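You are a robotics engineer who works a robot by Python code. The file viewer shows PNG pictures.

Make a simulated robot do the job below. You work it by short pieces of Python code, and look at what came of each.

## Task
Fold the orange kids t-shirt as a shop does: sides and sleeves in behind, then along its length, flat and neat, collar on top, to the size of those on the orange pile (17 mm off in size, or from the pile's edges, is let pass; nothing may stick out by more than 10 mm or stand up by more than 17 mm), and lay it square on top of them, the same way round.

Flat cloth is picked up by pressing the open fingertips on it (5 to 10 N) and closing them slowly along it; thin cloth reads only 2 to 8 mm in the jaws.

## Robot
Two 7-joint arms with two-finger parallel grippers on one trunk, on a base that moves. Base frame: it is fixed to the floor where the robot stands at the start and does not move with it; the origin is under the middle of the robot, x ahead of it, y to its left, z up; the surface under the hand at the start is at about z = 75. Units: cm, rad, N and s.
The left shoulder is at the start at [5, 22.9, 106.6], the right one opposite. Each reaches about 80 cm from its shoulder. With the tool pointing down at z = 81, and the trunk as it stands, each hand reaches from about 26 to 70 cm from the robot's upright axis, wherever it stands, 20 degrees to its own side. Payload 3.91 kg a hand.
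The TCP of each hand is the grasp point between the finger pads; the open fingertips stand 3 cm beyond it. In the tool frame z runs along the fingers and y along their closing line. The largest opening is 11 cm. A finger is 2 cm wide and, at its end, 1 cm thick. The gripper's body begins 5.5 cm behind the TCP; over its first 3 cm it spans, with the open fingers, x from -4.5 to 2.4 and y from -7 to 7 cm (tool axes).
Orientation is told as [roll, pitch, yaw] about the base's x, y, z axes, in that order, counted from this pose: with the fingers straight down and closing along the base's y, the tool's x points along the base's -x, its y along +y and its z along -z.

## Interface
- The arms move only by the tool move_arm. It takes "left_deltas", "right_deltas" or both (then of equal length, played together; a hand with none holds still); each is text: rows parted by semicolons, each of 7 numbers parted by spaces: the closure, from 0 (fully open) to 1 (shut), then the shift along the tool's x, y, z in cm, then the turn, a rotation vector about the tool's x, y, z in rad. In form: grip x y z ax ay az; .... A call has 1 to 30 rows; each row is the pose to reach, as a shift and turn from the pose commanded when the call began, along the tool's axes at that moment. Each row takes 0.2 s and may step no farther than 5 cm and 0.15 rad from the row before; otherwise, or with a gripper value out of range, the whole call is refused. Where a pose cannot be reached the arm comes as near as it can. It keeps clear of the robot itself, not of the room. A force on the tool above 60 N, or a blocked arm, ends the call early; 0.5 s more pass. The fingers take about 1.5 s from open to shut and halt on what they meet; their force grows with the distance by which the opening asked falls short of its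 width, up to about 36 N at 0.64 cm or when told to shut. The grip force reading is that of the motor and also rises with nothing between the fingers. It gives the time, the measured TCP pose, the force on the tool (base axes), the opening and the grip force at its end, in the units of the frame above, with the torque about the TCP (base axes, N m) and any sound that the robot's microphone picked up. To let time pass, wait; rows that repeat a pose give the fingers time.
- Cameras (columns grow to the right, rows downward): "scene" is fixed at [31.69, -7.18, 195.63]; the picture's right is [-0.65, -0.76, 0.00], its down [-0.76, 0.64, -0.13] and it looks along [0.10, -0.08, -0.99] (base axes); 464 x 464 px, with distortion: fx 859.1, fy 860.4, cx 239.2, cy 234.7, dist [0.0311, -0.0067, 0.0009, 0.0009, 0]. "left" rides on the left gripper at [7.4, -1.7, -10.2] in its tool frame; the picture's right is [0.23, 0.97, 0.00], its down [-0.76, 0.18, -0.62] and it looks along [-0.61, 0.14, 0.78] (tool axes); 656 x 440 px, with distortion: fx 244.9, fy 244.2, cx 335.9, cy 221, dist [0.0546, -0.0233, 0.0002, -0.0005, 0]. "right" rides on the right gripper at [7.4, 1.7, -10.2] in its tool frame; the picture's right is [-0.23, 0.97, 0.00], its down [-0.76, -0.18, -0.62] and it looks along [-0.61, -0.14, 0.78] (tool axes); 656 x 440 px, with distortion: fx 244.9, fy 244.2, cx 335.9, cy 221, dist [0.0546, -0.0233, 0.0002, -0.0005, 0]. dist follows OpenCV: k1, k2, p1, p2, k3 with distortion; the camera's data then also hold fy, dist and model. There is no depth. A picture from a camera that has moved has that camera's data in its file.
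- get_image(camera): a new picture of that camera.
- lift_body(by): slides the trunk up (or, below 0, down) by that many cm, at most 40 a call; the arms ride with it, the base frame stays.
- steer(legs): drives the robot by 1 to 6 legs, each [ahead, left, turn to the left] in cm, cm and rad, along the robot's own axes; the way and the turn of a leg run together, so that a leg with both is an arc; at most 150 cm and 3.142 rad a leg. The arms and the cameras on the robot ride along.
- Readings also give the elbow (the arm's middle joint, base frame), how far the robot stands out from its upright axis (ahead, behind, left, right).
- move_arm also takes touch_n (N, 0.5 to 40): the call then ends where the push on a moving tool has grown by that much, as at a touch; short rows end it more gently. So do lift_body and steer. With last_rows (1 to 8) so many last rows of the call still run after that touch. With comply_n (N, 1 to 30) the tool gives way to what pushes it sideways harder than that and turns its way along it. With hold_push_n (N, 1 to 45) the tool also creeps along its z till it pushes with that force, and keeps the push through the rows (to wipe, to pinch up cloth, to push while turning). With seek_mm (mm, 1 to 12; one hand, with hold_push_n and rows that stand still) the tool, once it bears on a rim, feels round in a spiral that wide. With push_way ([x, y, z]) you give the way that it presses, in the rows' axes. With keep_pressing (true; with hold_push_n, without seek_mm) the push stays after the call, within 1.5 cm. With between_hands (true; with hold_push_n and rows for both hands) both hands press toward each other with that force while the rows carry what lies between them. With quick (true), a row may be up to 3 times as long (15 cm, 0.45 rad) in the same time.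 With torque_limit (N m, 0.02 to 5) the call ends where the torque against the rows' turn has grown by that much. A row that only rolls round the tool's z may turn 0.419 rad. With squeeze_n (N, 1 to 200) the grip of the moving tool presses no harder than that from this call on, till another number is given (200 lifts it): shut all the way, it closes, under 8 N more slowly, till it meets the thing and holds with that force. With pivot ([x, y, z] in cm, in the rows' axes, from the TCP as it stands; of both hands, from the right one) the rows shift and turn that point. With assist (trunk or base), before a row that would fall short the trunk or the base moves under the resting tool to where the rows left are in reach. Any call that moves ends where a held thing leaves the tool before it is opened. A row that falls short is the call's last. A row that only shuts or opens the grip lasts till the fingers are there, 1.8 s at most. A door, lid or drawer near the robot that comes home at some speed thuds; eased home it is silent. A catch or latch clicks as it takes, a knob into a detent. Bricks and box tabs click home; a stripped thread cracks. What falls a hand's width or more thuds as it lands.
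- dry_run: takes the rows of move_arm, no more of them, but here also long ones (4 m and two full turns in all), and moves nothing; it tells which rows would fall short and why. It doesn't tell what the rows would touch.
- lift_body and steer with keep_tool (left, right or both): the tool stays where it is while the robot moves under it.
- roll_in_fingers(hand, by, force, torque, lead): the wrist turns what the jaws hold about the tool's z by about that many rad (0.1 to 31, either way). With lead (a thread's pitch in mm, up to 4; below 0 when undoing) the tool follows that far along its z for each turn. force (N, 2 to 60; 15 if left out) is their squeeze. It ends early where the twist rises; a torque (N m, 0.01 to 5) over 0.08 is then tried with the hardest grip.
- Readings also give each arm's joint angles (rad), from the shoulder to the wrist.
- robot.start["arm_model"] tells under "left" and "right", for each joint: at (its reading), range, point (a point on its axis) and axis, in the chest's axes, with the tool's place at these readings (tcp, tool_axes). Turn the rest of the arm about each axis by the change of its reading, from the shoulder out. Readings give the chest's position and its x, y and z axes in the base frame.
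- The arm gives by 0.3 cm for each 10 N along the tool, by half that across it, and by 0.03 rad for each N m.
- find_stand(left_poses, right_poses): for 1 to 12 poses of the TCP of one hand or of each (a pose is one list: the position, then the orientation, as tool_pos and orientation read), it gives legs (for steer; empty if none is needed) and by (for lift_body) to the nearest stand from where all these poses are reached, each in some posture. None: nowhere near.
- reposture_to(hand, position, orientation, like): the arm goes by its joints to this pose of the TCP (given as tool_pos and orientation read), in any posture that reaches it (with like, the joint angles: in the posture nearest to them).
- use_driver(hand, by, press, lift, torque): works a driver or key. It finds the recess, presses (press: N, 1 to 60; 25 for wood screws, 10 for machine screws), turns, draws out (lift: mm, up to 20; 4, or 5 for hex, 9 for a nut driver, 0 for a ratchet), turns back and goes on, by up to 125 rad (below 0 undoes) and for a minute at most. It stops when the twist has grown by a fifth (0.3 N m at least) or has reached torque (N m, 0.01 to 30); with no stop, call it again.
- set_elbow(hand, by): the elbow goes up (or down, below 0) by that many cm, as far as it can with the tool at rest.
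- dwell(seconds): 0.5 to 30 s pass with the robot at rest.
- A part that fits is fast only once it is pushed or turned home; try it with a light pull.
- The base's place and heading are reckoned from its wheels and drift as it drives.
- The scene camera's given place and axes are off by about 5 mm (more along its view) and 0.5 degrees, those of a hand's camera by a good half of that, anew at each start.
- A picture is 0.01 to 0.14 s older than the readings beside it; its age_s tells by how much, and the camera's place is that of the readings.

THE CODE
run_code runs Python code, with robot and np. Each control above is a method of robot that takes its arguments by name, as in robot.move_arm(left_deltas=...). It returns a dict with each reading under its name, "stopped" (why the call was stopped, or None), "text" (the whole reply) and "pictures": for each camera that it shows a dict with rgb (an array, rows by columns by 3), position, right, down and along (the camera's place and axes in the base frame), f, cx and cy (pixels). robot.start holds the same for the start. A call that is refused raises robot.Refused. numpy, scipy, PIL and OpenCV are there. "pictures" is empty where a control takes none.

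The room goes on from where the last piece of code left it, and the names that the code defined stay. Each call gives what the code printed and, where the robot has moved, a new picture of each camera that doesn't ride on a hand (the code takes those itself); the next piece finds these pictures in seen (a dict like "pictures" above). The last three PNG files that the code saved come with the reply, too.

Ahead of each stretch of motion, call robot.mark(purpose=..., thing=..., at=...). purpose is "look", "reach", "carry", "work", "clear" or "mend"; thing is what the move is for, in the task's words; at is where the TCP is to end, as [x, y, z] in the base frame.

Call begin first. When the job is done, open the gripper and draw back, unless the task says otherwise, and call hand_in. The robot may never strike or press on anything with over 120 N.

Request:
begin()

```text
The code runs in /workdir/runs/start0.
time: 0.0
left_tool_pos: [45.61, 4.99, 107.98]
left_orientation: [0.002, 0.004, 0.005]
left_contact_force: [0.0, 0.0, 0.0]
left_ft_torque: [0.0, 0.0, 0.0]
left_gripper_width: 11.0
left_grasp_force: 0.1
left_joint angles: [2.105, 0.318, -1.67, 1.417, -1.079, 1.721, -2.025]
left_elbow: [31.0, 30.7, 121.69]
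right_tool_pos: [41.34, -32.25, 98.78]
right_orientation: [-0.005, 0.0, -0.002]
right_contact_force: [0.0, 0.0, 0.0]
right_ft_torque: [0.0, 0.0, 0.0]
right_gripper_width: 11.0
right_grasp_force: 0.0
right_joint angles: [-0.478, 2.232, 0.517, 1.883, 2.107, -1.353, 0.579]
right_elbow: [15.71, -46.8, 123.31]
trunk travel left (down, up): [-28.6, 21.7]
robot x, y, heading: [-0.21, 0.09, 0.001]
stands out: [50.0, 30.0, 37.0, 54.0]
chest position: [-0.01, 0.02, 106.54]
chest axes: [[1.0, 0.0, 0.0], [0.0, 1.0, 0.0], [0.0, 0.0, 1.0]]
at 0 s; pictures: scene
```

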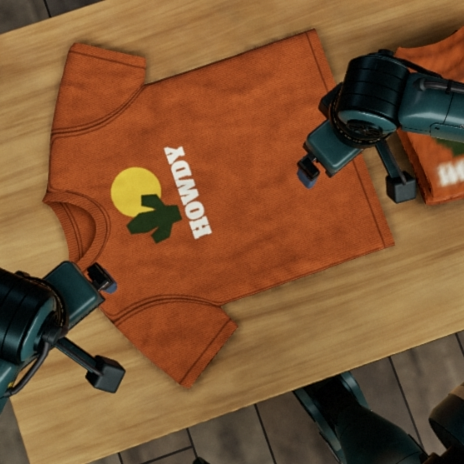

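```python
import numpy as np, cv2
from PIL import Image
print(robot.start.keys())
for k,v in robot.start.items():
    if k not in('pictures','arm_model'): print(k, v)
print(robot.start['arm_model'])
P={}
for c in ['scene','left','right']:
    r=robot.get_image(camera=c)
    p=r['pictures'][c]; P[c]=p
    print(c,{k:v for k,v in p.items() if k!='rgb'})
    im=Image.fromarray(p['rgb']); im.resize((im.width*2,im.height*2),Image.LANCZOS).save(f'{c}0.png')
```

```text
dict_keys(['stopped', 'text', 'time', 'left_tool_pos', 'left_orientation', 'left_contact_force', 'left_ft_torque', 'left_gripper_width', 'left_grasp_force', 'left_joint angles', 'left_elbow', 'right_tool_pos', 'right_orientation', 'right_contact_force', 'right_ft_torque', 'right_gripper_width', 'right_grasp_force', 'right_joint angles', 'right_elbow', 'trunk travel left (down, up)', 'robot x, y, heading', 'stands out', 'chest position', 'chest axes', 'pictures', 'arm_model'])
stopped None
text time: 0.0
left_tool_pos: [45.61, 4.99, 107.98]
left_orientation: [0.002, 0.004, 0.005]
left_contact_force: [0.0, 0.0, 0.0]
left_ft_torque: [0.0, 0.0, 0.0]
left_gripper_width: 11.0
left_grasp_force: 0.1
left_joint angles: [2.105, 0.318, -1.67, 1.417, -1.079, 1.721, -2.025]
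left_elbow: [31.0, 30.7, 121.69]
right_tool_pos: [41.34, -32.25, 98.78]
right_orientation: [-0.005, 0.0, -0.002]
right_contact_force: [0.0, 0.0, 0.0]
right_ft_torque: [0.0, 0.0, 0.0]
right_gripper_width: 11.0
right_grasp_force: 0.0
right_joint angles: [-0.478, 2.232, 0.517, 1.883, 2.107, -1.353, 0.579]
right_elbow: [15.71, -46.8, 123.31]
trunk travel left (down, up): [-28.6, 21.7]
robot x, y, heading: [-0.21, 0.09, 0.001]
stands out: [50.0, 30.0, 37.0, 54.0]
chest position: [-0.01, 0.02, 106.54]
chest axes: [[1.0, 0.0, 0.0], [0.0, 1.0, 0.0], [0.0, 0.0, 1.0]]
time 0.0
left_tool_pos [45.61, 4.99, 107.98]
left_orientation [0.002, 0.004, 0.005]
left_contact_force [0.0, 0.0, 0.0]
left_ft_torque [0.0, 0.0, 0.0]
left_gripper_width 11.0
left_grasp_force 0.1
left_joint angles [2.105, 0.318, -1.67, 1.417, -1.079, 1.721, -2.025]
left_elbow [31.0, 30.7, 121.69]
right_tool_pos [41.34, -32.25, 98.78]
right_orientation [-0.005, 0.0, -0.002]
right_contact_force [0.0, 0.0, 0.0]
right_ft_torque [0.0, 0.0, 0.0]
right_gripper_width 11.0
right_grasp_force 0.0
right_joint angles [-0.478, 2.232, 0.517, 1.883, 2.107, -1.353, 0.579]
right_elbow [15.71, -46.8, 123.31]
trunk travel left (down, up) [-28.6, 21.7]
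robot x, y, heading [-0.21, 0.09, 0.001]
stands out [50.0, 30.0, 37.0, 54.0]
chest position [-0.01, 0.02, 106.54]
chest axes [[1.0, 0.0, 0.0], [0.0, 1.0, 0.0], [0.0, 0.0, 1.0]]
{'left': {'at': [2.10417, 0.31678, -1.66958, 1.41738, -1.07844, 1.72037, -2.02441], 'range': [[-1.15192, 2.96706], [-0.40143, 2.56563], [-2.56563, 2.56563], [0.03491, 2.51327], [-2.86234, 2.86234], [-2.00713, 2.00713], [-3.00197, 3.00197]], 'point': [[5.0, 16.46, 0.0], [5.0, 22.9, 0.0], [12.61, 25.8, 4.49], [31.0, 30.67, 15.12], [36.73, 23.06, 17.45], [45.67, 4.96, 20.43], [45.66, 4.98, 14.93]], 'axis': [[0.0, -1.0, 0.0], [-0.5085, 0.0, 0.8611], [-0.8182, -0.3116, -0.4831], [0.4795, 0.0937, -0.8725], [-0.4384, 0.8869, -0.1457], [0.8966, 0.4429, -0.0015], [0.0029, -0.0024, 1.0]], 'slides': [False, False, False, False, False, False, False], 'tcp': [45.62, 5.01, 1.43], 'tool_axes': [[-1.0, -0.0051, 0.0029], [-0.0051, 1.0, 0.0025], [-0.0029, 0.0024, -1.0]]}, 'right': {'at': [-0.47822, 2.23175, 0.51644, 1.88304, 2.10644, -1.35333, 0.5791], 'range': [[-1.15192, 2.96706], [-0.40143, 2.56563], [-2.56563, 2.56563], [0.03491, 2.51327], [-2.86234, 2.86234], [-2.00713, 2.00713], [-3.00197, 3.00197]], 'point': [[5.0, -16.46, 0.0], [5.0, -22.9, 0.0], [7.63, -30.24, 5.07], [15.66, -46.76, 16.79], [24.64, -42.98, 15.69], [41.34, -32.15, 11.22], [41.34, -32.18, 5.72]], 'axis': [[0.0, -1.0, 0.0], [-0.8878, 0.0, 0.4603], [0.2826, -0.7894, 0.545], [-0.1224, 0.5339, 0.8367], [0.8186, 0.531, -0.219], [0.5451, -0.8384, 0.0047], [-0.0002, -0.0058, -1.0]], 'slides': [False, False, False, False, False, False, False], 'tcp': [41.34, -32.26, -7.78], 'tool_axes': [[-1.0, 0.0026, 0.0002], [0.0026, 1.0, -0.0058], [-0.0002, -0.0058, -1.0]]}}
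scene {'position': array([ 31.69,  -7.18, 195.63]), 'right': array([-0.6479, -0.7617,  0.    ]), 'down': array([-0.7556,  0.6427, -0.1265]), 'along': array([ 0.0964, -0.082 , -0.992 ]), 'f': 859.1, 'cx': 239.2, 'cy': 234.7, 'fy': 860.4, 'dist': array([ 0.0311, -0.0067,  0.0009,  0.0009,  0.    ]), 'model': 'radial', 'age_s': 0.097}
left {'position': array([ 38.3 ,   3.25, 118.27]), 'right': array([-0.2321,  0.9727,  0.0033]), 'down': array([0.7626, 0.1799, 0.6214]), 'along': array([ 0.6038,  0.1467, -0.7835]), 'f': 244.9, 'cx': 335.9, 'cy': 221.0, 'fy': 244.2, 'dist': array([ 0.0546, -0.0233,  0.0002, -0.0005,  0.    ]), 'model': 'radial', 'age_s': 0.036}
right {'position': array([ 34.03, -30.5 , 108.96]), 'right': array([ 0.23  ,  0.9731, -0.0055]), 'down': array([ 0.7612, -0.1763,  0.6242]), 'along': array([ 0.6064, -0.1477, -0.7814]), 'f': 244.9, 'cx': 335.9, 'cy': 221.0, 'fy': 244.2, 'dist': array([ 0.0546, -0.0233,  0.0002, -0.0005,  0.    ]), 'model': 'radial', 'age_s': 0.026}
at 0 s; pictures: scene0.png, left0.png, right0.png
```

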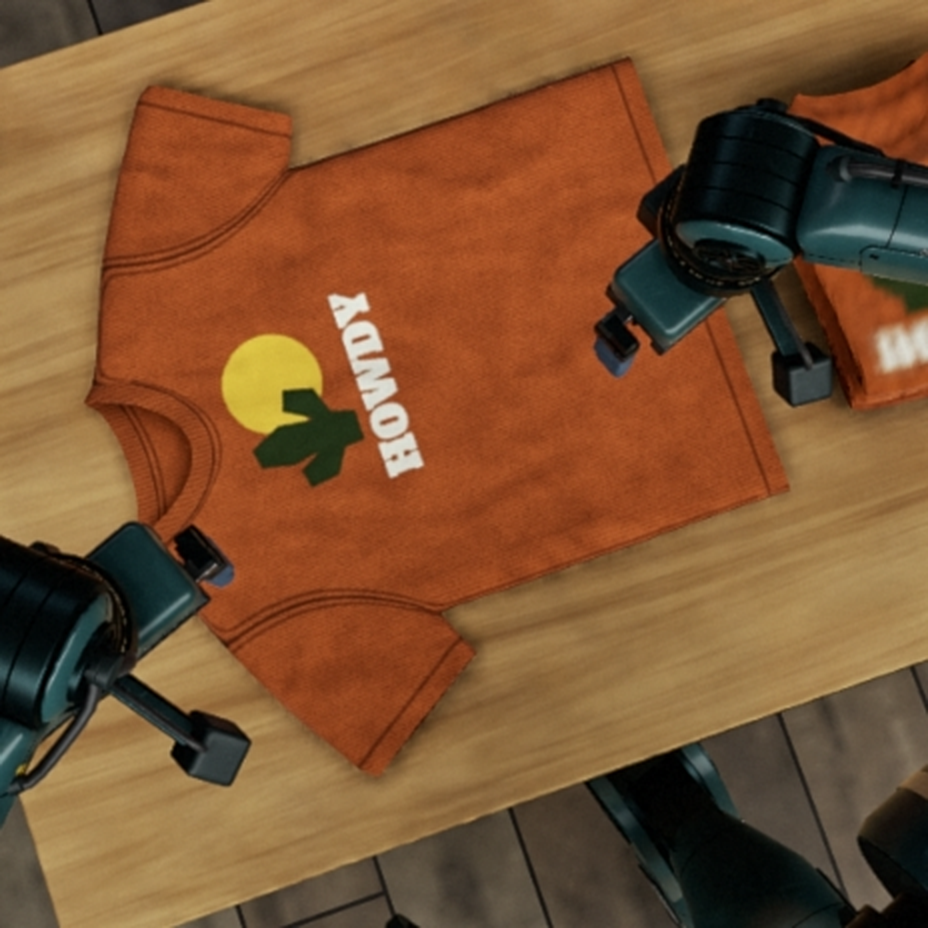

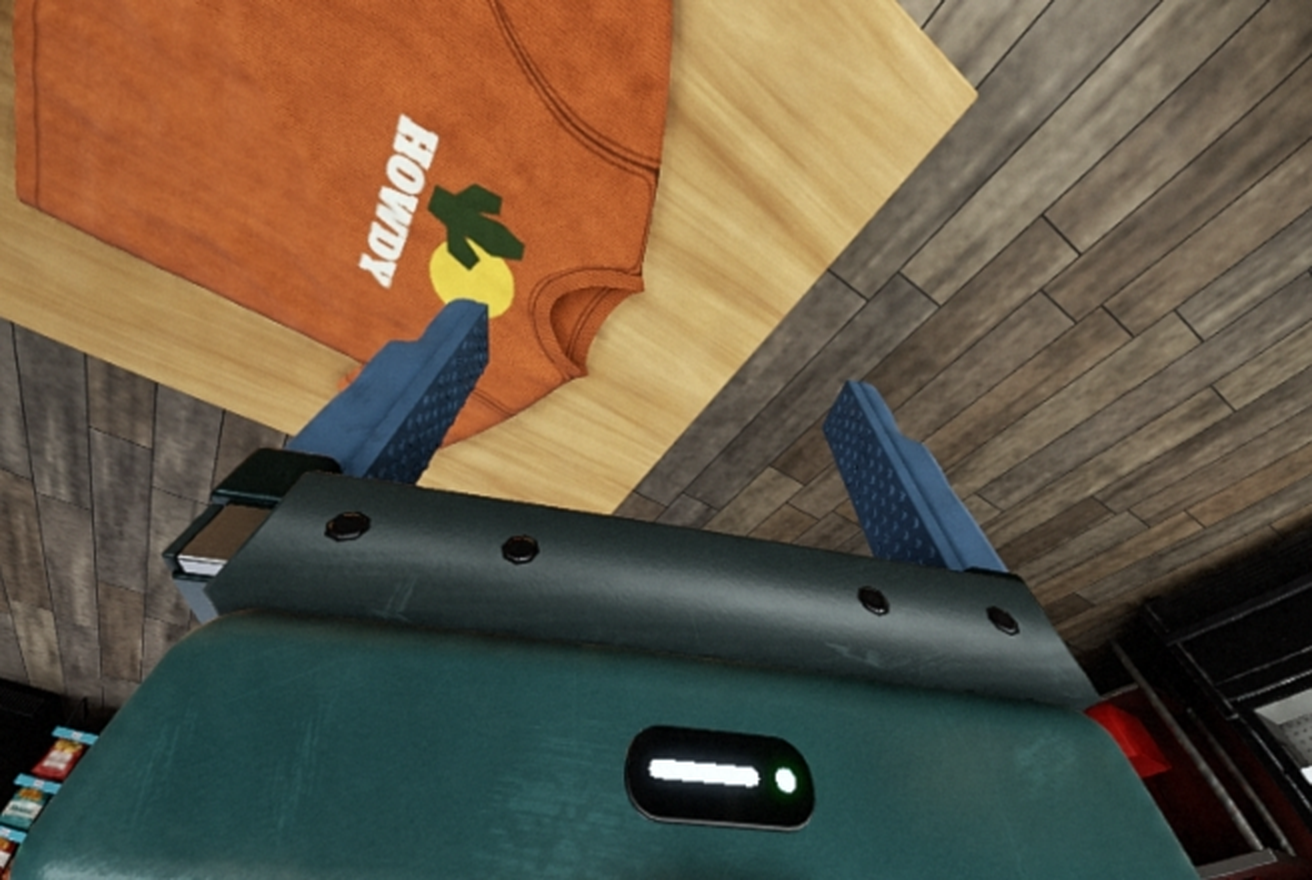

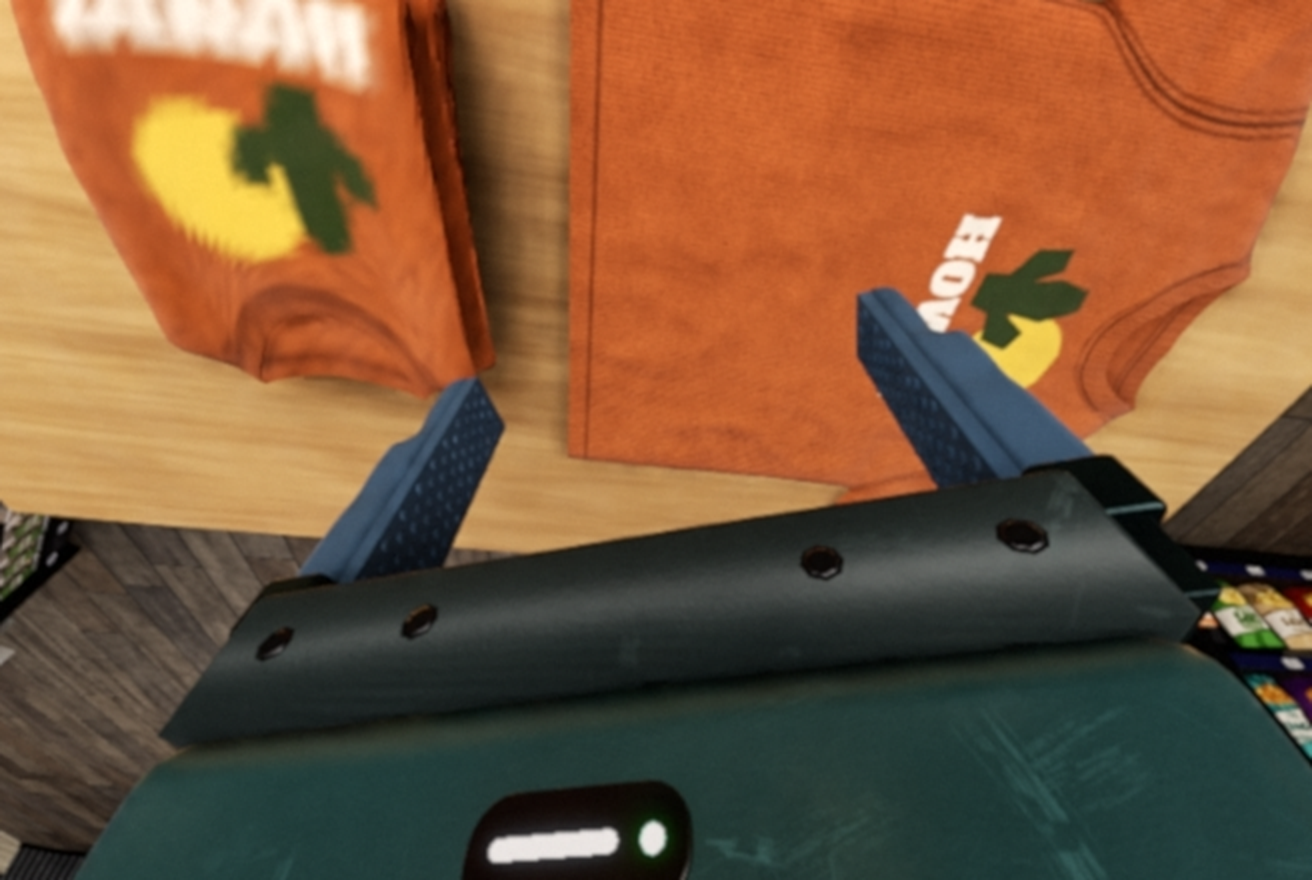

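```python
import numpy as np, cv2
from PIL import Image, ImageDraw
def Kd(p):
    K=np.array([[p['f'],0,p['cx']],[0,p.get('fy',p['f']),p['cy']],[0,0,1.]])
    return K,np.array(p['dist'],float)
def Rm(p): return np.array([p['right'],p['down'],p['along']],float)
def proj(p,X):
    X=np.asarray(X,float); sh=X.shape[:-1]
    Xc=(X.reshape(-1,3)-p['position'])@Rm(p).T
    z=np.maximum(Xc[:,2],1e-3)
    x=Xc[:,0]/z;y=Xc[:,1]/z
    k1,k2,p1,p2,k3=p['dist']
    r2=x*x+y*y
    rad=1+k1*r2+k2*r2**2+k3*r2**3
    xd=x*rad+2*p1*x*y+p2*(r2+2*x*x); yd=y*rad+p1*(r2+2*y*y)+2*p2*x*y
    u=p['f']*xd+p['cx']; v=p.get('fy',p['f'])*yd+p['cy']
    bad=(Xc[:,2]<=0.01)|(r2>3.2)
    u[bad]=-1e4; v[bad]=-1e4
    return np.stack([u,v],-1).reshape(*sh,2)
def ray(p,uv):
    K,d=Kd(p)
    n=cv2.undistortPointsIter(np.array(uv,float).reshape(-1,1,2),K,d,None,None,(cv2.TERM_CRITERIA_COUNT|cv2.TERM_CRITERIA_EPS,100,1e-9)).reshape(-1,2)
    D=np.c_[n,np.ones(len(n))]@Rm(p)
    return D/np.linalg.norm(D,axis=1,keepdims=True)
def unp(p,uv,z=75.):
    D=ray(p,uv); t=(z-p['position'][2])/D[:,2]
    return p['position']+D*t[:,None]
def tri(ps,uvs):
    A=np.zeros((3,3));b=np.zeros(3);L=[]
    for p,uv in zip(ps,uvs):
        d=ray(p,uv)[0];M=np.eye(3)-np.outer(d,d);A+=M;b+=M@p['position'];L.append((M,p['position']))
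    X=np.linalg.solve(A,b)
    return X,[float(np.linalg.norm(M@(X-o))) for M,o in L]
def ortho(p,z=75.,xr=(0,90),yr=(-70,40),s=10,grid=5,name=None):
    # picture: up = +x, left = +y
    xs=np.arange(xr[1],xr[0],-1/s); ys=np.arange(yr[1],yr[0],-1/s)
    X,Y=np.meshgrid(xs,ys,indexing='ij')
    uv=proj(p,np.stack([X,Y,np.full_like(X,z)],-1)).astype(np.float32)
    im=cv2.remap(np.ascontiguousarray(p['rgb']),uv[...,0],uv[...,1],cv2.INTER_CUBIC)
    if grid:
        ov=im.copy()
        for x in range(int(np.ceil(xr[0]/grid))*grid,int(xr[1])+1,grid):
            r=int(round((xr[1]-x)*s)); cv2.line(ov,(0,r),(im.shape[1],r),(0,255,255),1)
        for y in range(int(np.ceil(yr[0]/grid))*grid,int(yr[1])+1,grid):
            c=int(round((yr[1]-y)*s)); cv2.line(ov,(c,0),(c,im.shape[0]),(0,255,255),1)
        im=cv2.addWeighted(im,0.75,ov,0.25,0)
        for x in range(int(np.ceil(xr[0]/grid))*grid,int(xr[1])+1,grid):
            r=int(round((xr[1]-x)*s)); cv2.putText(im,str(x),(2,r-2),0,0.4,(255,255,255),1)
        for y in range(int(np.ceil(yr[0]/grid))*grid,int(yr[1])+1,grid):
            c=int(round((yr[1]-y)*s)); cv2.putText(im,str(y),(c+2,12),0,0.4,(255,255,255),1)
    if name: Image.fromarray(im).save(name)
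    return im
P0=dict(P)
for c in P: ortho(P[c],name=f'o_{c}.png')
```

```text
at 0 s; pictures: o_scene.png, o_left.png, o_right.png
```

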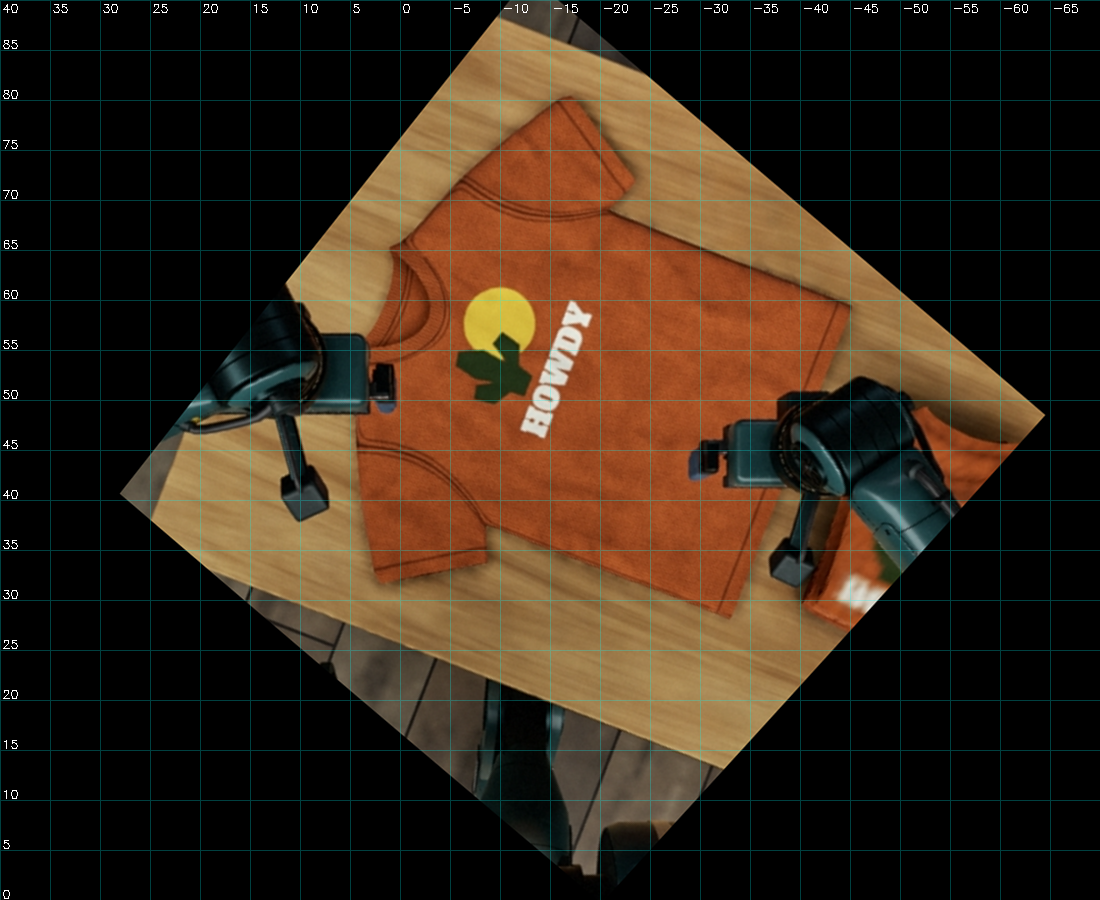

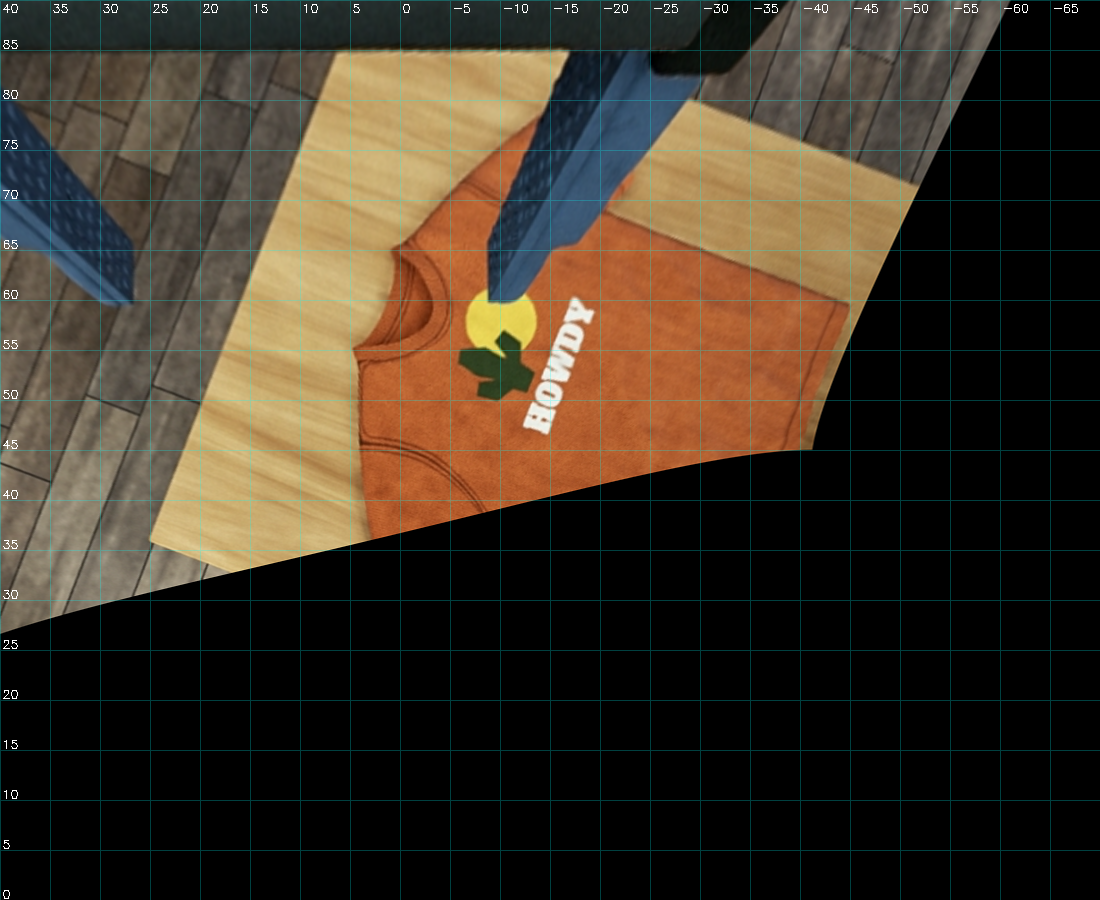

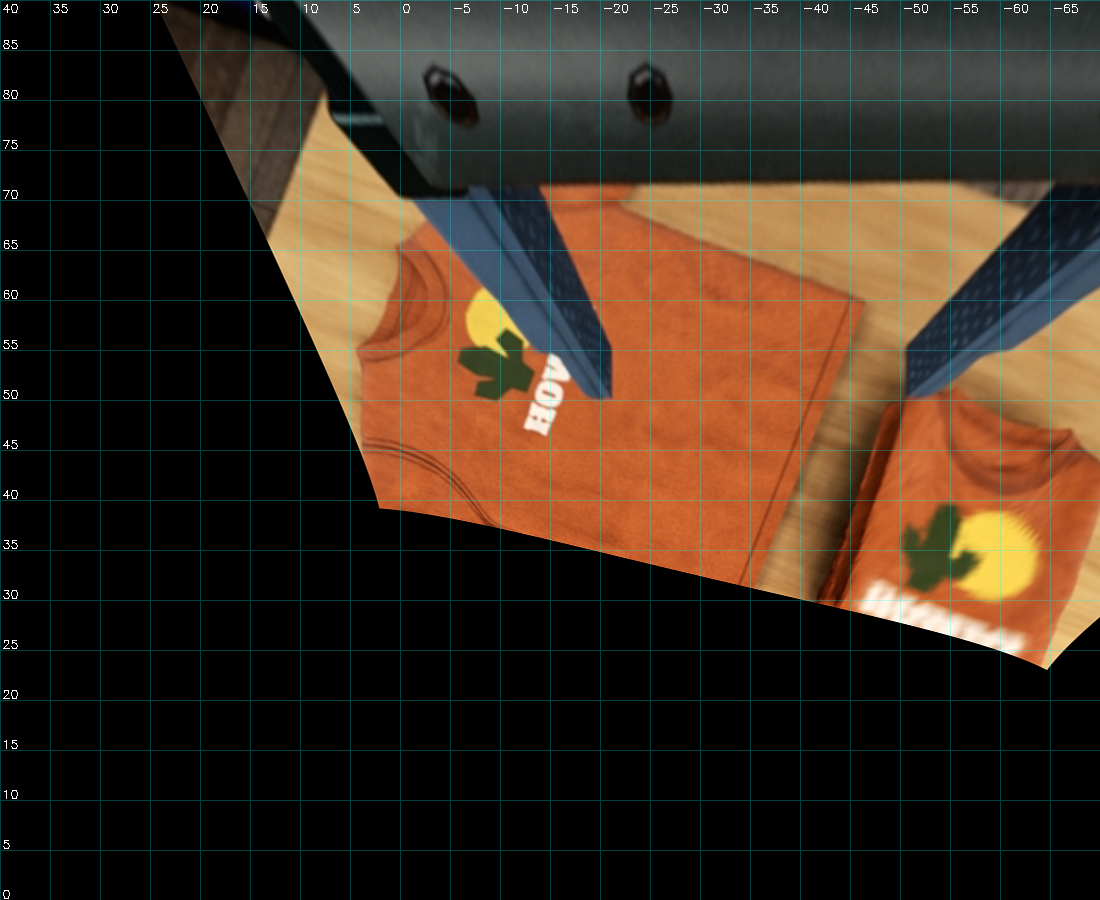

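```python
import time
def avg(c,n=6):
    ps=[robot.get_image(camera=c)['pictures'][c] for _ in range(n)]
    p=dict(ps[-1]); p['rgb']=np.mean([q['rgb'].astype(float) for q in ps],0).round().astype(np.uint8); return p
P0={c:avg(c,4) for c in ['scene','left','right']}
# table near edge from scene picture
e=unp(P0['scene'],np.array([[145,928],[928,661]])/2.,75); print(e, np.degrees(np.arctan2(*(e[0]-e[1])[:2])))
TH=np.radians(-21.0)
def TA(th=None):
    th=TH if th is None else th
    return np.array([np.cos(th),np.sin(th),0]),np.array([-np.sin(th),np.cos(th),0])
def toB(a,l,z=75.):
    A,L=TA(); a=np.asarray(a,float);l=np.asarray(l,float)
    return a[...,None]*A+l[...,None]*L+np.asarray(z,float)[...,None]*np.array([0,0,1.])
def toT(X):
    A,L=TA(); X=np.asarray(X,float); return np.stack([X@A,X@L,X[...,2]],-1)
def orthoT(p,z=75.,ar=(20,90),lr=(-60,40),s=12,grid=5,name=None,pts=None):
    as_=ar[1]-np.arange(int((ar[1]-ar[0])*s))/s; ls=lr[1]-np.arange(int((lr[1]-lr[0])*s))/s
    Aa,Ll=np.meshgrid(as_,ls,indexing='ij')
    uv=proj(p,toB(Aa,Ll,np.full_like(Aa,z))).astype(np.float32)
    im=cv2.remap(np.ascontiguousarray(p['rgb']),uv[...,0],uv[...,1],cv2.INTER_CUBIC)
    if grid:
        ov=im.copy()
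        A_=range(int(np.ceil(ar[0]/grid))*grid,int(ar[1])+1,grid); L_=range(int(np.ceil(lr[0]/grid))*grid,int(lr[1])+1,grid)
        for x in A_:
            r=int(round((ar[1]-x)*s)); cv2.line(ov,(0,r),(im.shape[1],r),(0,255,255),1)
        for y in L_:
            c=int(round((lr[1]-y)*s)); cv2.line(ov,(c,0),(c,im.shape[0]),(0,255,255),1)
        im=cv2.addWeighted(im,0.78,ov,0.22,0)
        for x in A_:
            r=int(round((ar[1]-x)*s)); cv2.putText(im,str(x),(2,r-2),0,0.45,(255,255,255),1)
        for y in L_:
            c=int(round((lr[1]-y)*s)); cv2.putText(im,str(y),(c+2,12),0,0.45,(255,255,255),1)
    if pts is not None:
        for q in pts: cv2.circle(im,(int(round((lr[1]-q[1])*s)),int(round((ar[1]-q[0])*s))),4,(0,255,0),1)
    if name: Image.fromarray(im).save(name)
    return im
orthoT(P0['scene'],name='a.png',s=13)
a=[orthoT(P0[c],z=z,ar=(35,70),lr=(-52,-18),s=18) for z in (79.,) for c in ('scene','right')]
Image.fromarray(np.hstack(a)).save('b.png')
im=Image.fromarray(P0['left']['rgb']).crop((200,90,360,230)).resize((1120,980),Image.LANCZOS); im.save('c.png')
```

```text
[[ 34.17663053  20.57966656  75.        ]
 [ 12.93950709 -32.28205773  75.        ]] 21.887725556759708
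at 0 s; pictures: a.png, b.png, c.png
```

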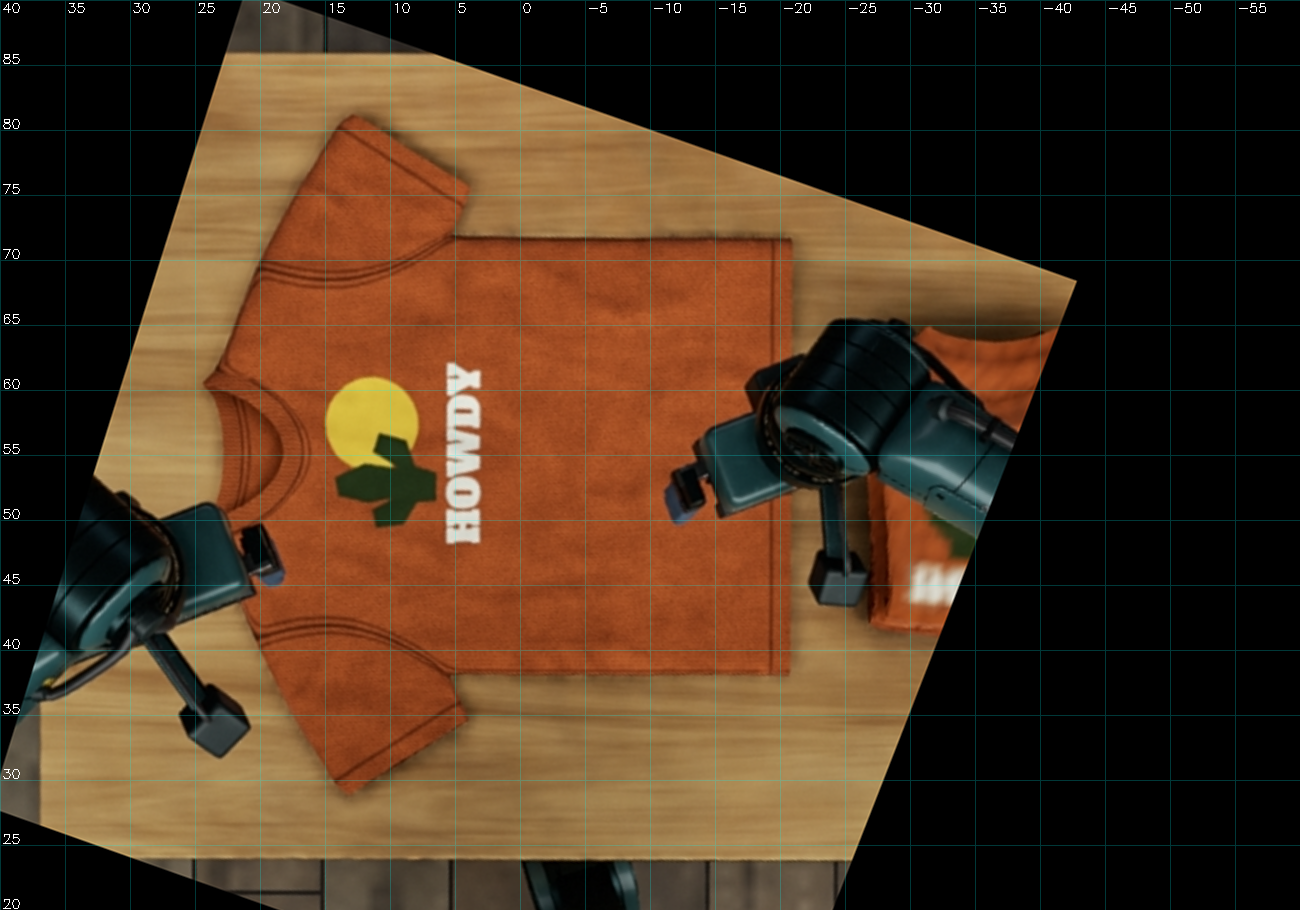

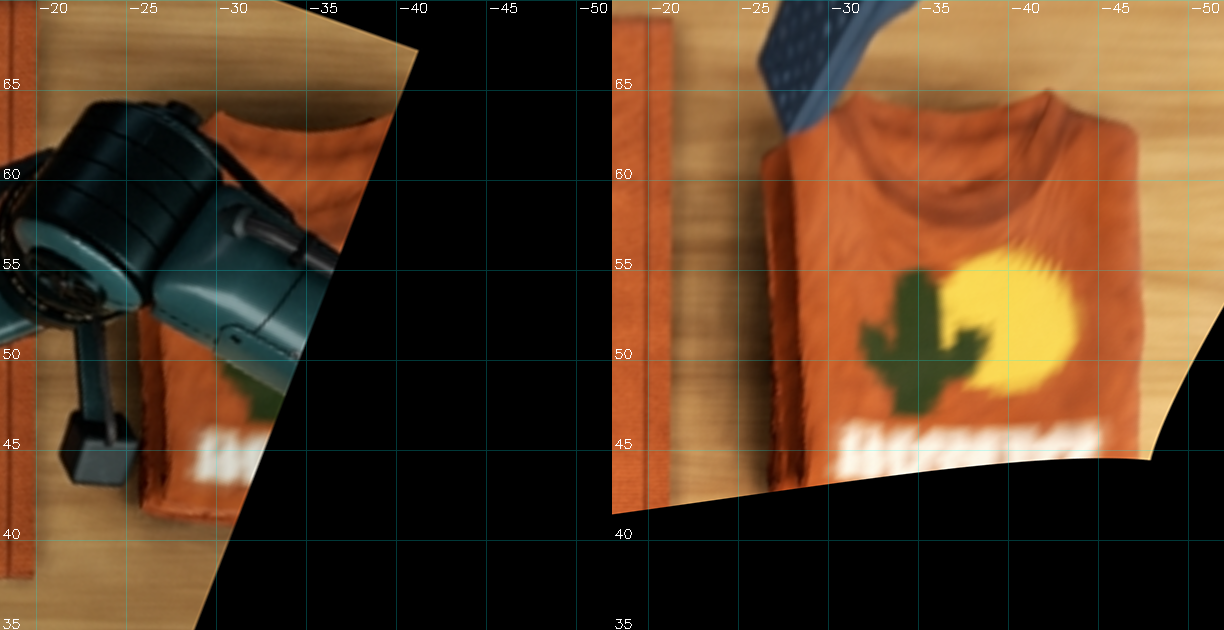

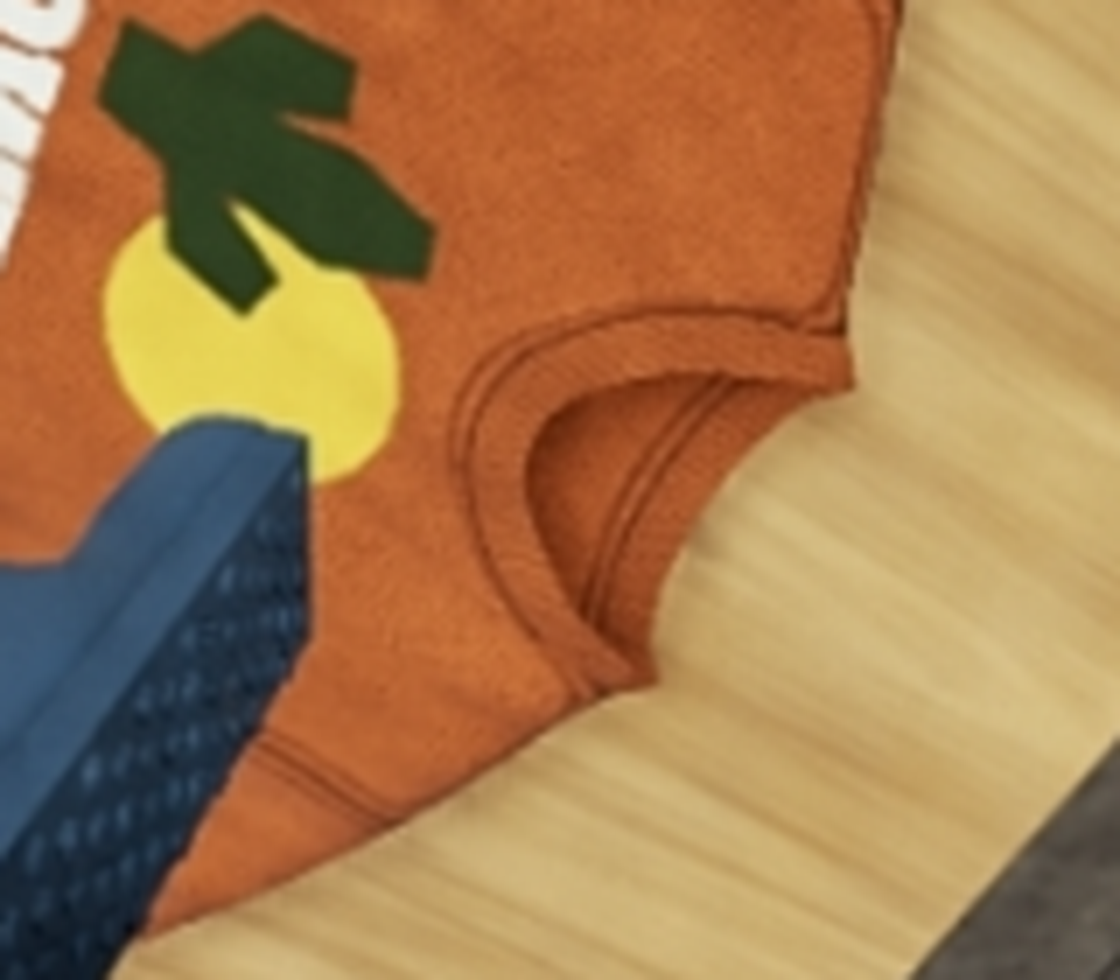

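```python
for z in (80.,81.):
    a=[orthoT(P0[c],z=z,ar=(37,68),lr=(-50,-20),s=22,grid=2) for c in ('scene','right')]
    Image.fromarray(np.hstack(a)).save(f'b{int(z)}.png')
a=[orthoT(P0[c],z=75.2,ar=(35,75),lr=(-24,26),s=14,grid=5) for c in ('scene','right')]
Image.fromarray(np.hstack(a)).save('c.png')
import os,sys; print(os.cpu_count(), sys.version)
import importlib
for m in ['numba','torch','mujoco','jax','scipy','matplotlib','cffi']:
    print(m, importlib.util.find_spec(m) is not None)
import shutil; print(shutil.which('gcc'),shutil.which('g++'),shutil.which('cc'))
```

```text
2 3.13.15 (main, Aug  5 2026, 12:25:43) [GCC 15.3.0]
numba False
torch False
mujoco True
jax False
scipy True
matplotlib False
cffi False
None None None
at 0 s; pictures: b80.png, b81.png, c.png
```

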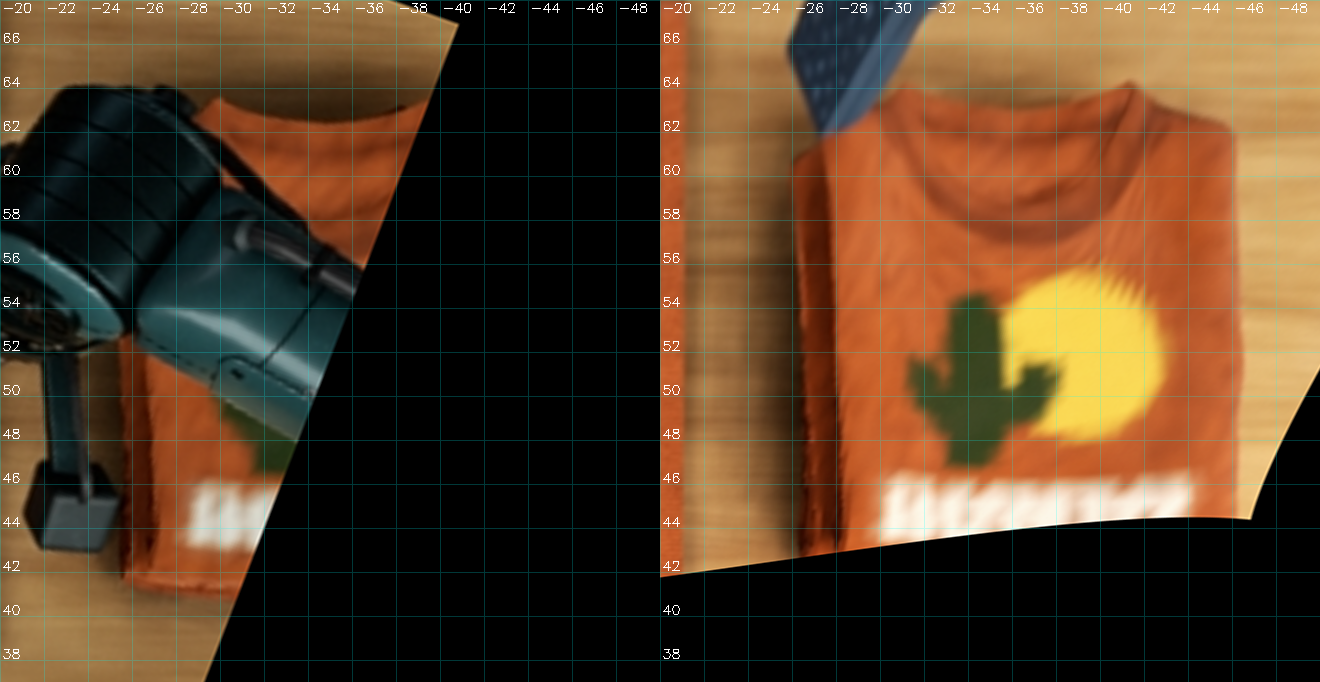

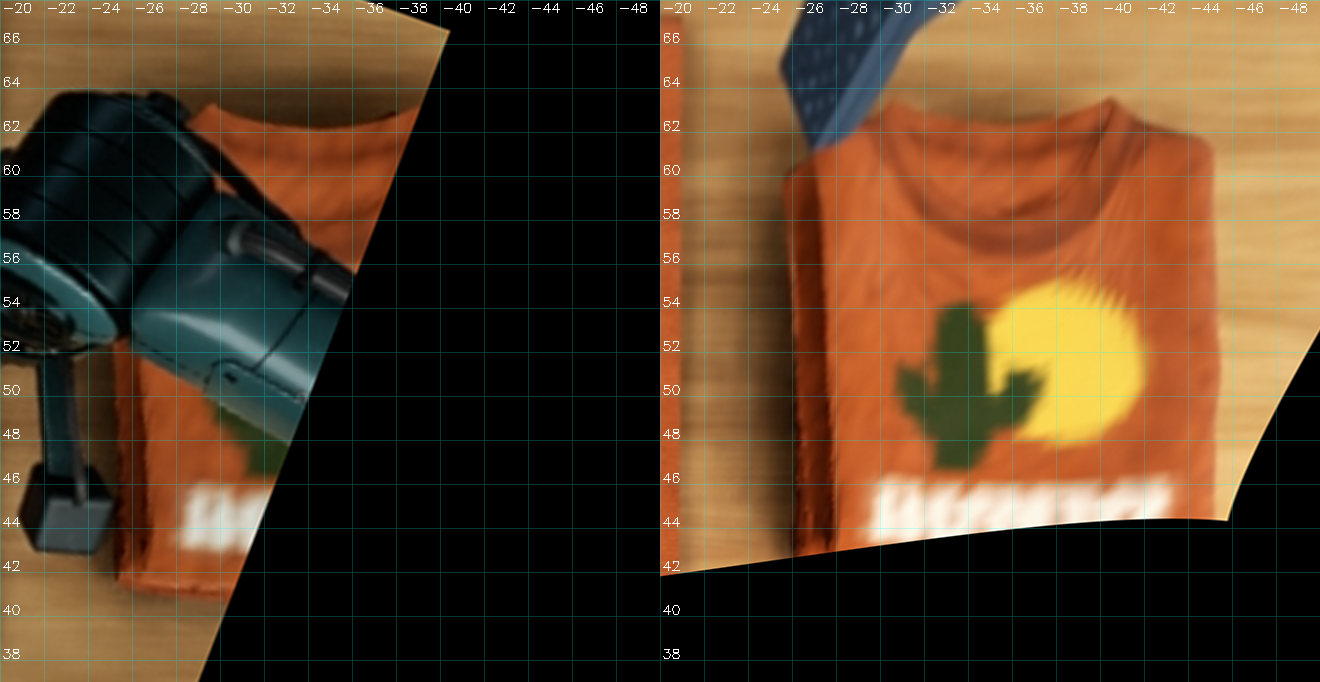

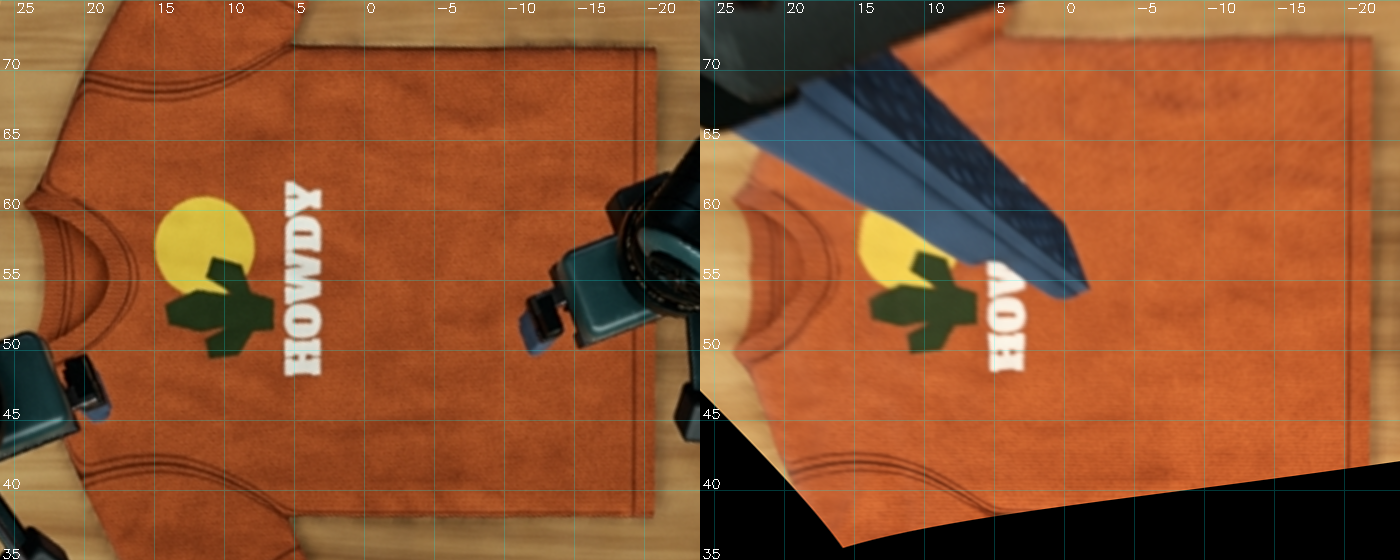

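```python
from scipy.spatial.transform import Rotation as Rot, Slerp
from scipy.optimize import least_squares
R0=np.diag([-1.,1,-1])
AM=robot.start['arm_model']
def ori2R(o): return Rot.from_euler('xyz',o).as_matrix()@R0
def R2ori(R): return Rot.from_matrix(R@R0.T).as_euler('xyz')
def rv(ax,an): 
    ax=np.asarray(ax,float); return Rot.from_rotvec(ax/np.linalg.norm(ax)*an).as_matrix()
def fk(h,q):
    m=AM[h]; R=np.eye(3); t=np.zeros(3); pts=[];axs=[]
    for i in range(7):
        p=np.array(m['point'][i]);a=np.array(m['axis'][i]);a=a/np.linalg.norm(a)
        pts.append(R@p+t); axs.append(R@a)
        d=q[i]-m['at'][i];Kx=np.array([[0,-a[2],a[1]],[a[2],0,-a[0]],[-a[1],a[0],0]])
        Ri=np.eye(3)+np.sin(d)*Kx+(1-np.cos(d))*Kx@Kx
        t=R@(p-Ri@p)+t; R=R@Ri
    return R@np.array(m['tcp'])+t, R@np.array(m['tool_axes']).T, np.array(pts), np.array(axs)
def ik(h,p,R,q0,it=60):
    rg=np.array(AM[h]['range']); q=np.array(q0,float); mid=rg.mean(1); half=(rg[:,1]-rg[:,0])/2
    for k in range(it):
        pp,RR,pts,axs=fk(h,q)
        e=np.r_[(p-pp)/30,Rot.from_matrix(R@RR.T).as_rotvec()]
        J=np.vstack([np.cross(axs,pp-pts).T/30,axs.T])
        Jp=J.T@np.linalg.inv(J@J.T+1e-3*np.eye(6))
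        u=(q-mid)/half; g=-0.05*np.sign(u)*np.maximum(np.abs(u)-0.75,0)/0.25*(k<it-15)
        dq=Jp@e+(np.eye(7)-Jp@J)@g
        dq*=min(1,0.2/max(1e-9,np.abs(dq).max()))
        q=np.clip(q+dq,rg[:,0]+0.02,rg[:,1]-0.02)
        if np.linalg.norm(e)<1e-4 and np.linalg.norm(dq)<2e-3: break
    pp,RR,pts,axs=fk(h,q)
    return q,np.linalg.norm(p-pp),np.linalg.norm(Rot.from_matrix(R@RR.T).as_rotvec()),pts
def RT(yaw,ta=0.,tl=0.):
    """tool rotation in table axes: yaw(deg); wrist leans toward +a by ta deg and toward +l by tl deg"""
    return rv([0,1,0],np.radians(ta))@rv([1,0,0],-np.radians(tl))@rv([0,0,1],np.radians(yaw))@R0
def sim(h,keys,base,q0,n=6,show=True):
    a0,l0,hd,zc=base; Rb=rv([0,0,1],np.radians(hd)); q=np.array(q0); prev=None
    for k in keys:
        k=np.array(k,float)
        for s in (np.linspace(0,1,n+1)[1:] if prev is not None else [1]):
            kk=k if prev is None else prev+(k-prev)*s
            R=RT(*kk[3:6]); p=kk[:3]-3*R[:,2]
            q,ep,er,pts=ik(h,Rb.T@(p-[a0,l0,zc]),Rb.T@R,q)
        prev=k
        if show: print(h[0],k,'err %.1f %.2f'%(ep,er),q.round(2),'elb',(Rb@pts[3]+[a0,l0,zc]).round(0))
    return q
np.set_printoptions(suppress=True,linewidth=170,precision=2)
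qL=robot.start['left_joint angles'];qR=robot.start['right_joint angles']
for zc in (106.5,114):
  print('zc',zc)
  base=(4,0.7,0,zc)
  sim('left',[(49.6,5.7,105+zc-106.5,0,0,0),(64.3,19.5,80,90,0,0),(64.3,19.5,75,90,0,0),(68,19.5,110,90,-30,0),(50,19.5,89,90,-30,0),(35,19.5,76,90,-30,0),(64,10,75,90,0,0),(50,10,88,90,-15,0),(37,10,77,90,-30,0)],base,qL)
  sim('right',[(45.3,-31.5,96+zc-106.5,0,0,0),(64.3,-19.3,80,90,0,0),(64.3,-19.3,75,90,0,0),(68,-19.3,110,90,-30,0),(50,-19.3,89,90,-30,0),(35,-19.3,76,90,-30,0),(56,-19,75,90,0,0),(45,-19,77,90,-30,0)],base,qR)
```

```text
zc 106.5
l [ 49.6   5.7 105.    0.    0.    0. ] err 0.0 0.00 [ 2.22  0.3  -1.83  1.42 -0.96  1.62 -2.09] elb [ 33.  31. 124.]
l [64.3 19.5 80.  90.   0.   0. ] err 0.0 0.00 [ 1.67  0.38 -1.96  0.99 -1.29  1.33 -1.01] elb [ 38.  33. 109.]
l [64.3 19.5 75.  90.   0.   0. ] err 0.0 0.00 [ 1.57  0.36 -1.96  0.94 -1.34  1.26 -1.03] elb [ 39.  33. 106.]
l [ 68.   19.5 110.   90.  -30.    0. ] err 0.0 0.00 [ 2.15  0.48 -1.83  1.16 -1.43  1.38 -0.91] elb [ 33.  36. 122.]
l [ 50.   19.5  89.   90.  -30.    0. ] err 0.0 0.00 [ 1.97  0.91 -1.96  2.24 -1.95  1.24 -0.17] elb [ 28.  47. 114.]
l [ 35.   19.5  76.   90.  -30.    0. ] err 5.5 0.15 [ 1.34  1.02 -2.    2.49 -2.71  1.48  0.2 ] elb [ 26.  49. 102.]
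l [64. 10. 75. 90.  0.  0.] err 0.0 0.00 [ 1.45  0.17 -1.69  0.83 -1.56  1.39 -0.9 ] elb [ 40.  27. 103.]
l [ 50.  10.  88.  90. -15.   0.] err 0.0 0.00 [ 1.73  0.58 -1.67  1.93 -1.7   1.46 -0.2 ] elb [ 36.  39. 111.]
l [ 37.  10.  77.  90. -30.   0.] err 0.0 0.00 [ 1.53  0.49 -2.02  2.46 -2.43  1.56  0.52] elb [ 37.  37. 105.]
r [ 45.3 -31.5  96.    0.    0.    0. ] err 0.0 0.00 [-0.47  2.23  0.52  1.88  2.11 -1.36  0.57] elb [ 20. -46. 123.]
r [ 64.3 -19.3  80.   90.    0.    0. ] err 13.3 0.28 [-1.13  2.55  0.83  1.12  2.14 -1.14 -1.05] elb [ 34. -38. 117.]
r [ 64.3 -19.3  75.   90.    0.    0. ] err 16.4 0.33 [-1.13  2.55  0.75  1.13  2.18 -1.01 -1.06] elb [ 34. -38. 116.]
r [ 68.  -19.3 110.   90.  -30.    0. ] err 4.3 0.08 [-1.02  2.55  1.36  1.18  1.67 -1.4  -0.92] elb [ 32. -38. 120.]
r [ 50.  -19.3  89.   90.  -30.    0. ] err 0.0 0.00 [-0.82  2.34  0.77  2.24  1.27 -0.98 -0.1 ] elb [ 27. -44. 121.]
r [ 35.  -19.3  76.   90.  -30.    0. ] err 6.6 0.16 [-1.13  2.49  0.43  2.49  0.41 -1.19  0.73] elb [ 33. -40. 116.]
r [ 56. -19.  75.  90.   0.   0.] err 7.7 0.17 [-1.13  2.55  0.73  1.5   1.99 -0.94 -0.81] elb [ 34. -38. 116.]
r [ 45. -19.  77.  90. -30.   0.] err 0.0 0.00 [-1.1   2.45  0.58  2.35  0.7  -0.95  0.4 ] elb [ 32. -41. 116.]
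zc 114
l [ 49.6   5.7 112.5   0.    0.    0. ] err 0.0 0.00 [ 2.22  0.3  -1.83  1.42 -0.96  1.62 -2.09] elb [ 33.  31. 132.]
l [64.3 19.5 80.  90.   0.   0. ] err 0.0 0.00 [ 1.52  0.34 -1.96  0.89 -1.35  1.23 -1.04] elb [ 39.  32. 112.]
l [64.3 19.5 75.  90.   0.   0. ] err 0.0 0.00 [ 1.41  0.29 -1.95  0.77 -1.37  1.17 -1.09] elb [ 39.  31. 108.]
l [ 68.   19.5 110.   90.  -30.    0. ] err 0.0 0.00 [ 2.05  0.55 -1.86  1.33 -1.54  1.26 -0.79] elb [ 34.  38. 126.]
l [ 50.   19.5  89.   90.  -30.    0. ] err 0.0 0.00 [ 1.73  0.9  -1.97  2.21 -2.2   1.2  -0.09] elb [ 30.  47. 116.]
l [ 35.   19.5  76.   90.  -30.    0. ] err 1.9 0.10 [ 1.21  0.93 -2.14  2.45 -2.84  1.38  0.3 ] elb [ 27.  47. 106.]
l [64. 10. 75. 90.  0.  0.] err 0.0 0.00 [ 1.33  0.08 -1.75  0.64 -1.56  1.26 -0.99] elb [ 39.  24. 106.]
l [ 50.  10.  88.  90. -15.   0.] err 0.0 0.00 [ 1.64  0.56 -1.81  1.93 -1.85  1.32 -0.15] elb [ 36.  38. 115.]
l [ 37.  10.  77.  90. -30.   0.] err 0.0 0.00 [ 1.33  0.48 -2.13  2.31 -2.68  1.5   0.52] elb [ 36.  36. 106.]
r [ 45.3 -31.5 103.5   0.    0.    0. ] err 0.0 0.00 [-0.47  2.23  0.52  1.88  2.11 -1.36  0.57] elb [ 20. -46. 131.]
r [ 64.3 -19.3  80.   90.    0.    0. ] err 18.2 0.37 [-1.13  2.55  0.71  1.13  2.2  -0.95 -1.07] elb [ 34. -39. 124.]
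r [ 64.3 -19.3  75.   90.    0.    0. ] err 22.1 0.43 [-1.13  2.55  0.64  1.13  2.23 -0.84 -1.08] elb [ 34. -39. 124.]
r [ 68.  -19.3 110.   90.  -30.    0. ] err 1.6 0.03 [-1.04  2.55  1.19  1.34  1.67 -1.21 -0.82] elb [ 32. -38. 127.]
r [ 50.  -19.3  89.   90.  -30.    0. ] err 0.0 0.00 [-0.99  2.42  0.66  2.22  0.98 -0.88  0.12] elb [ 30. -42. 126.]
r [ 35.  -19.3  76.   90.  -30.    0. ] err 11.3 0.29 [-1.13  2.55  0.34  2.49  0.17 -1.24  0.96] elb [ 33. -39. 123.]
r [ 56. -19.  75.  90.   0.   0.] err 14.4 0.30 [-1.13  2.55  0.62  1.46  2.   -0.75 -0.81] elb [ 34. -39. 124.]
r [ 45. -19.  77.  90. -30.   0.] err 6.7 0.15 [-1.13  2.55  0.45  2.23  0.42 -0.9   0.7 ] elb [ 33. -39. 123.]
at 0 s; pictures: none, as the robot has not moved
```

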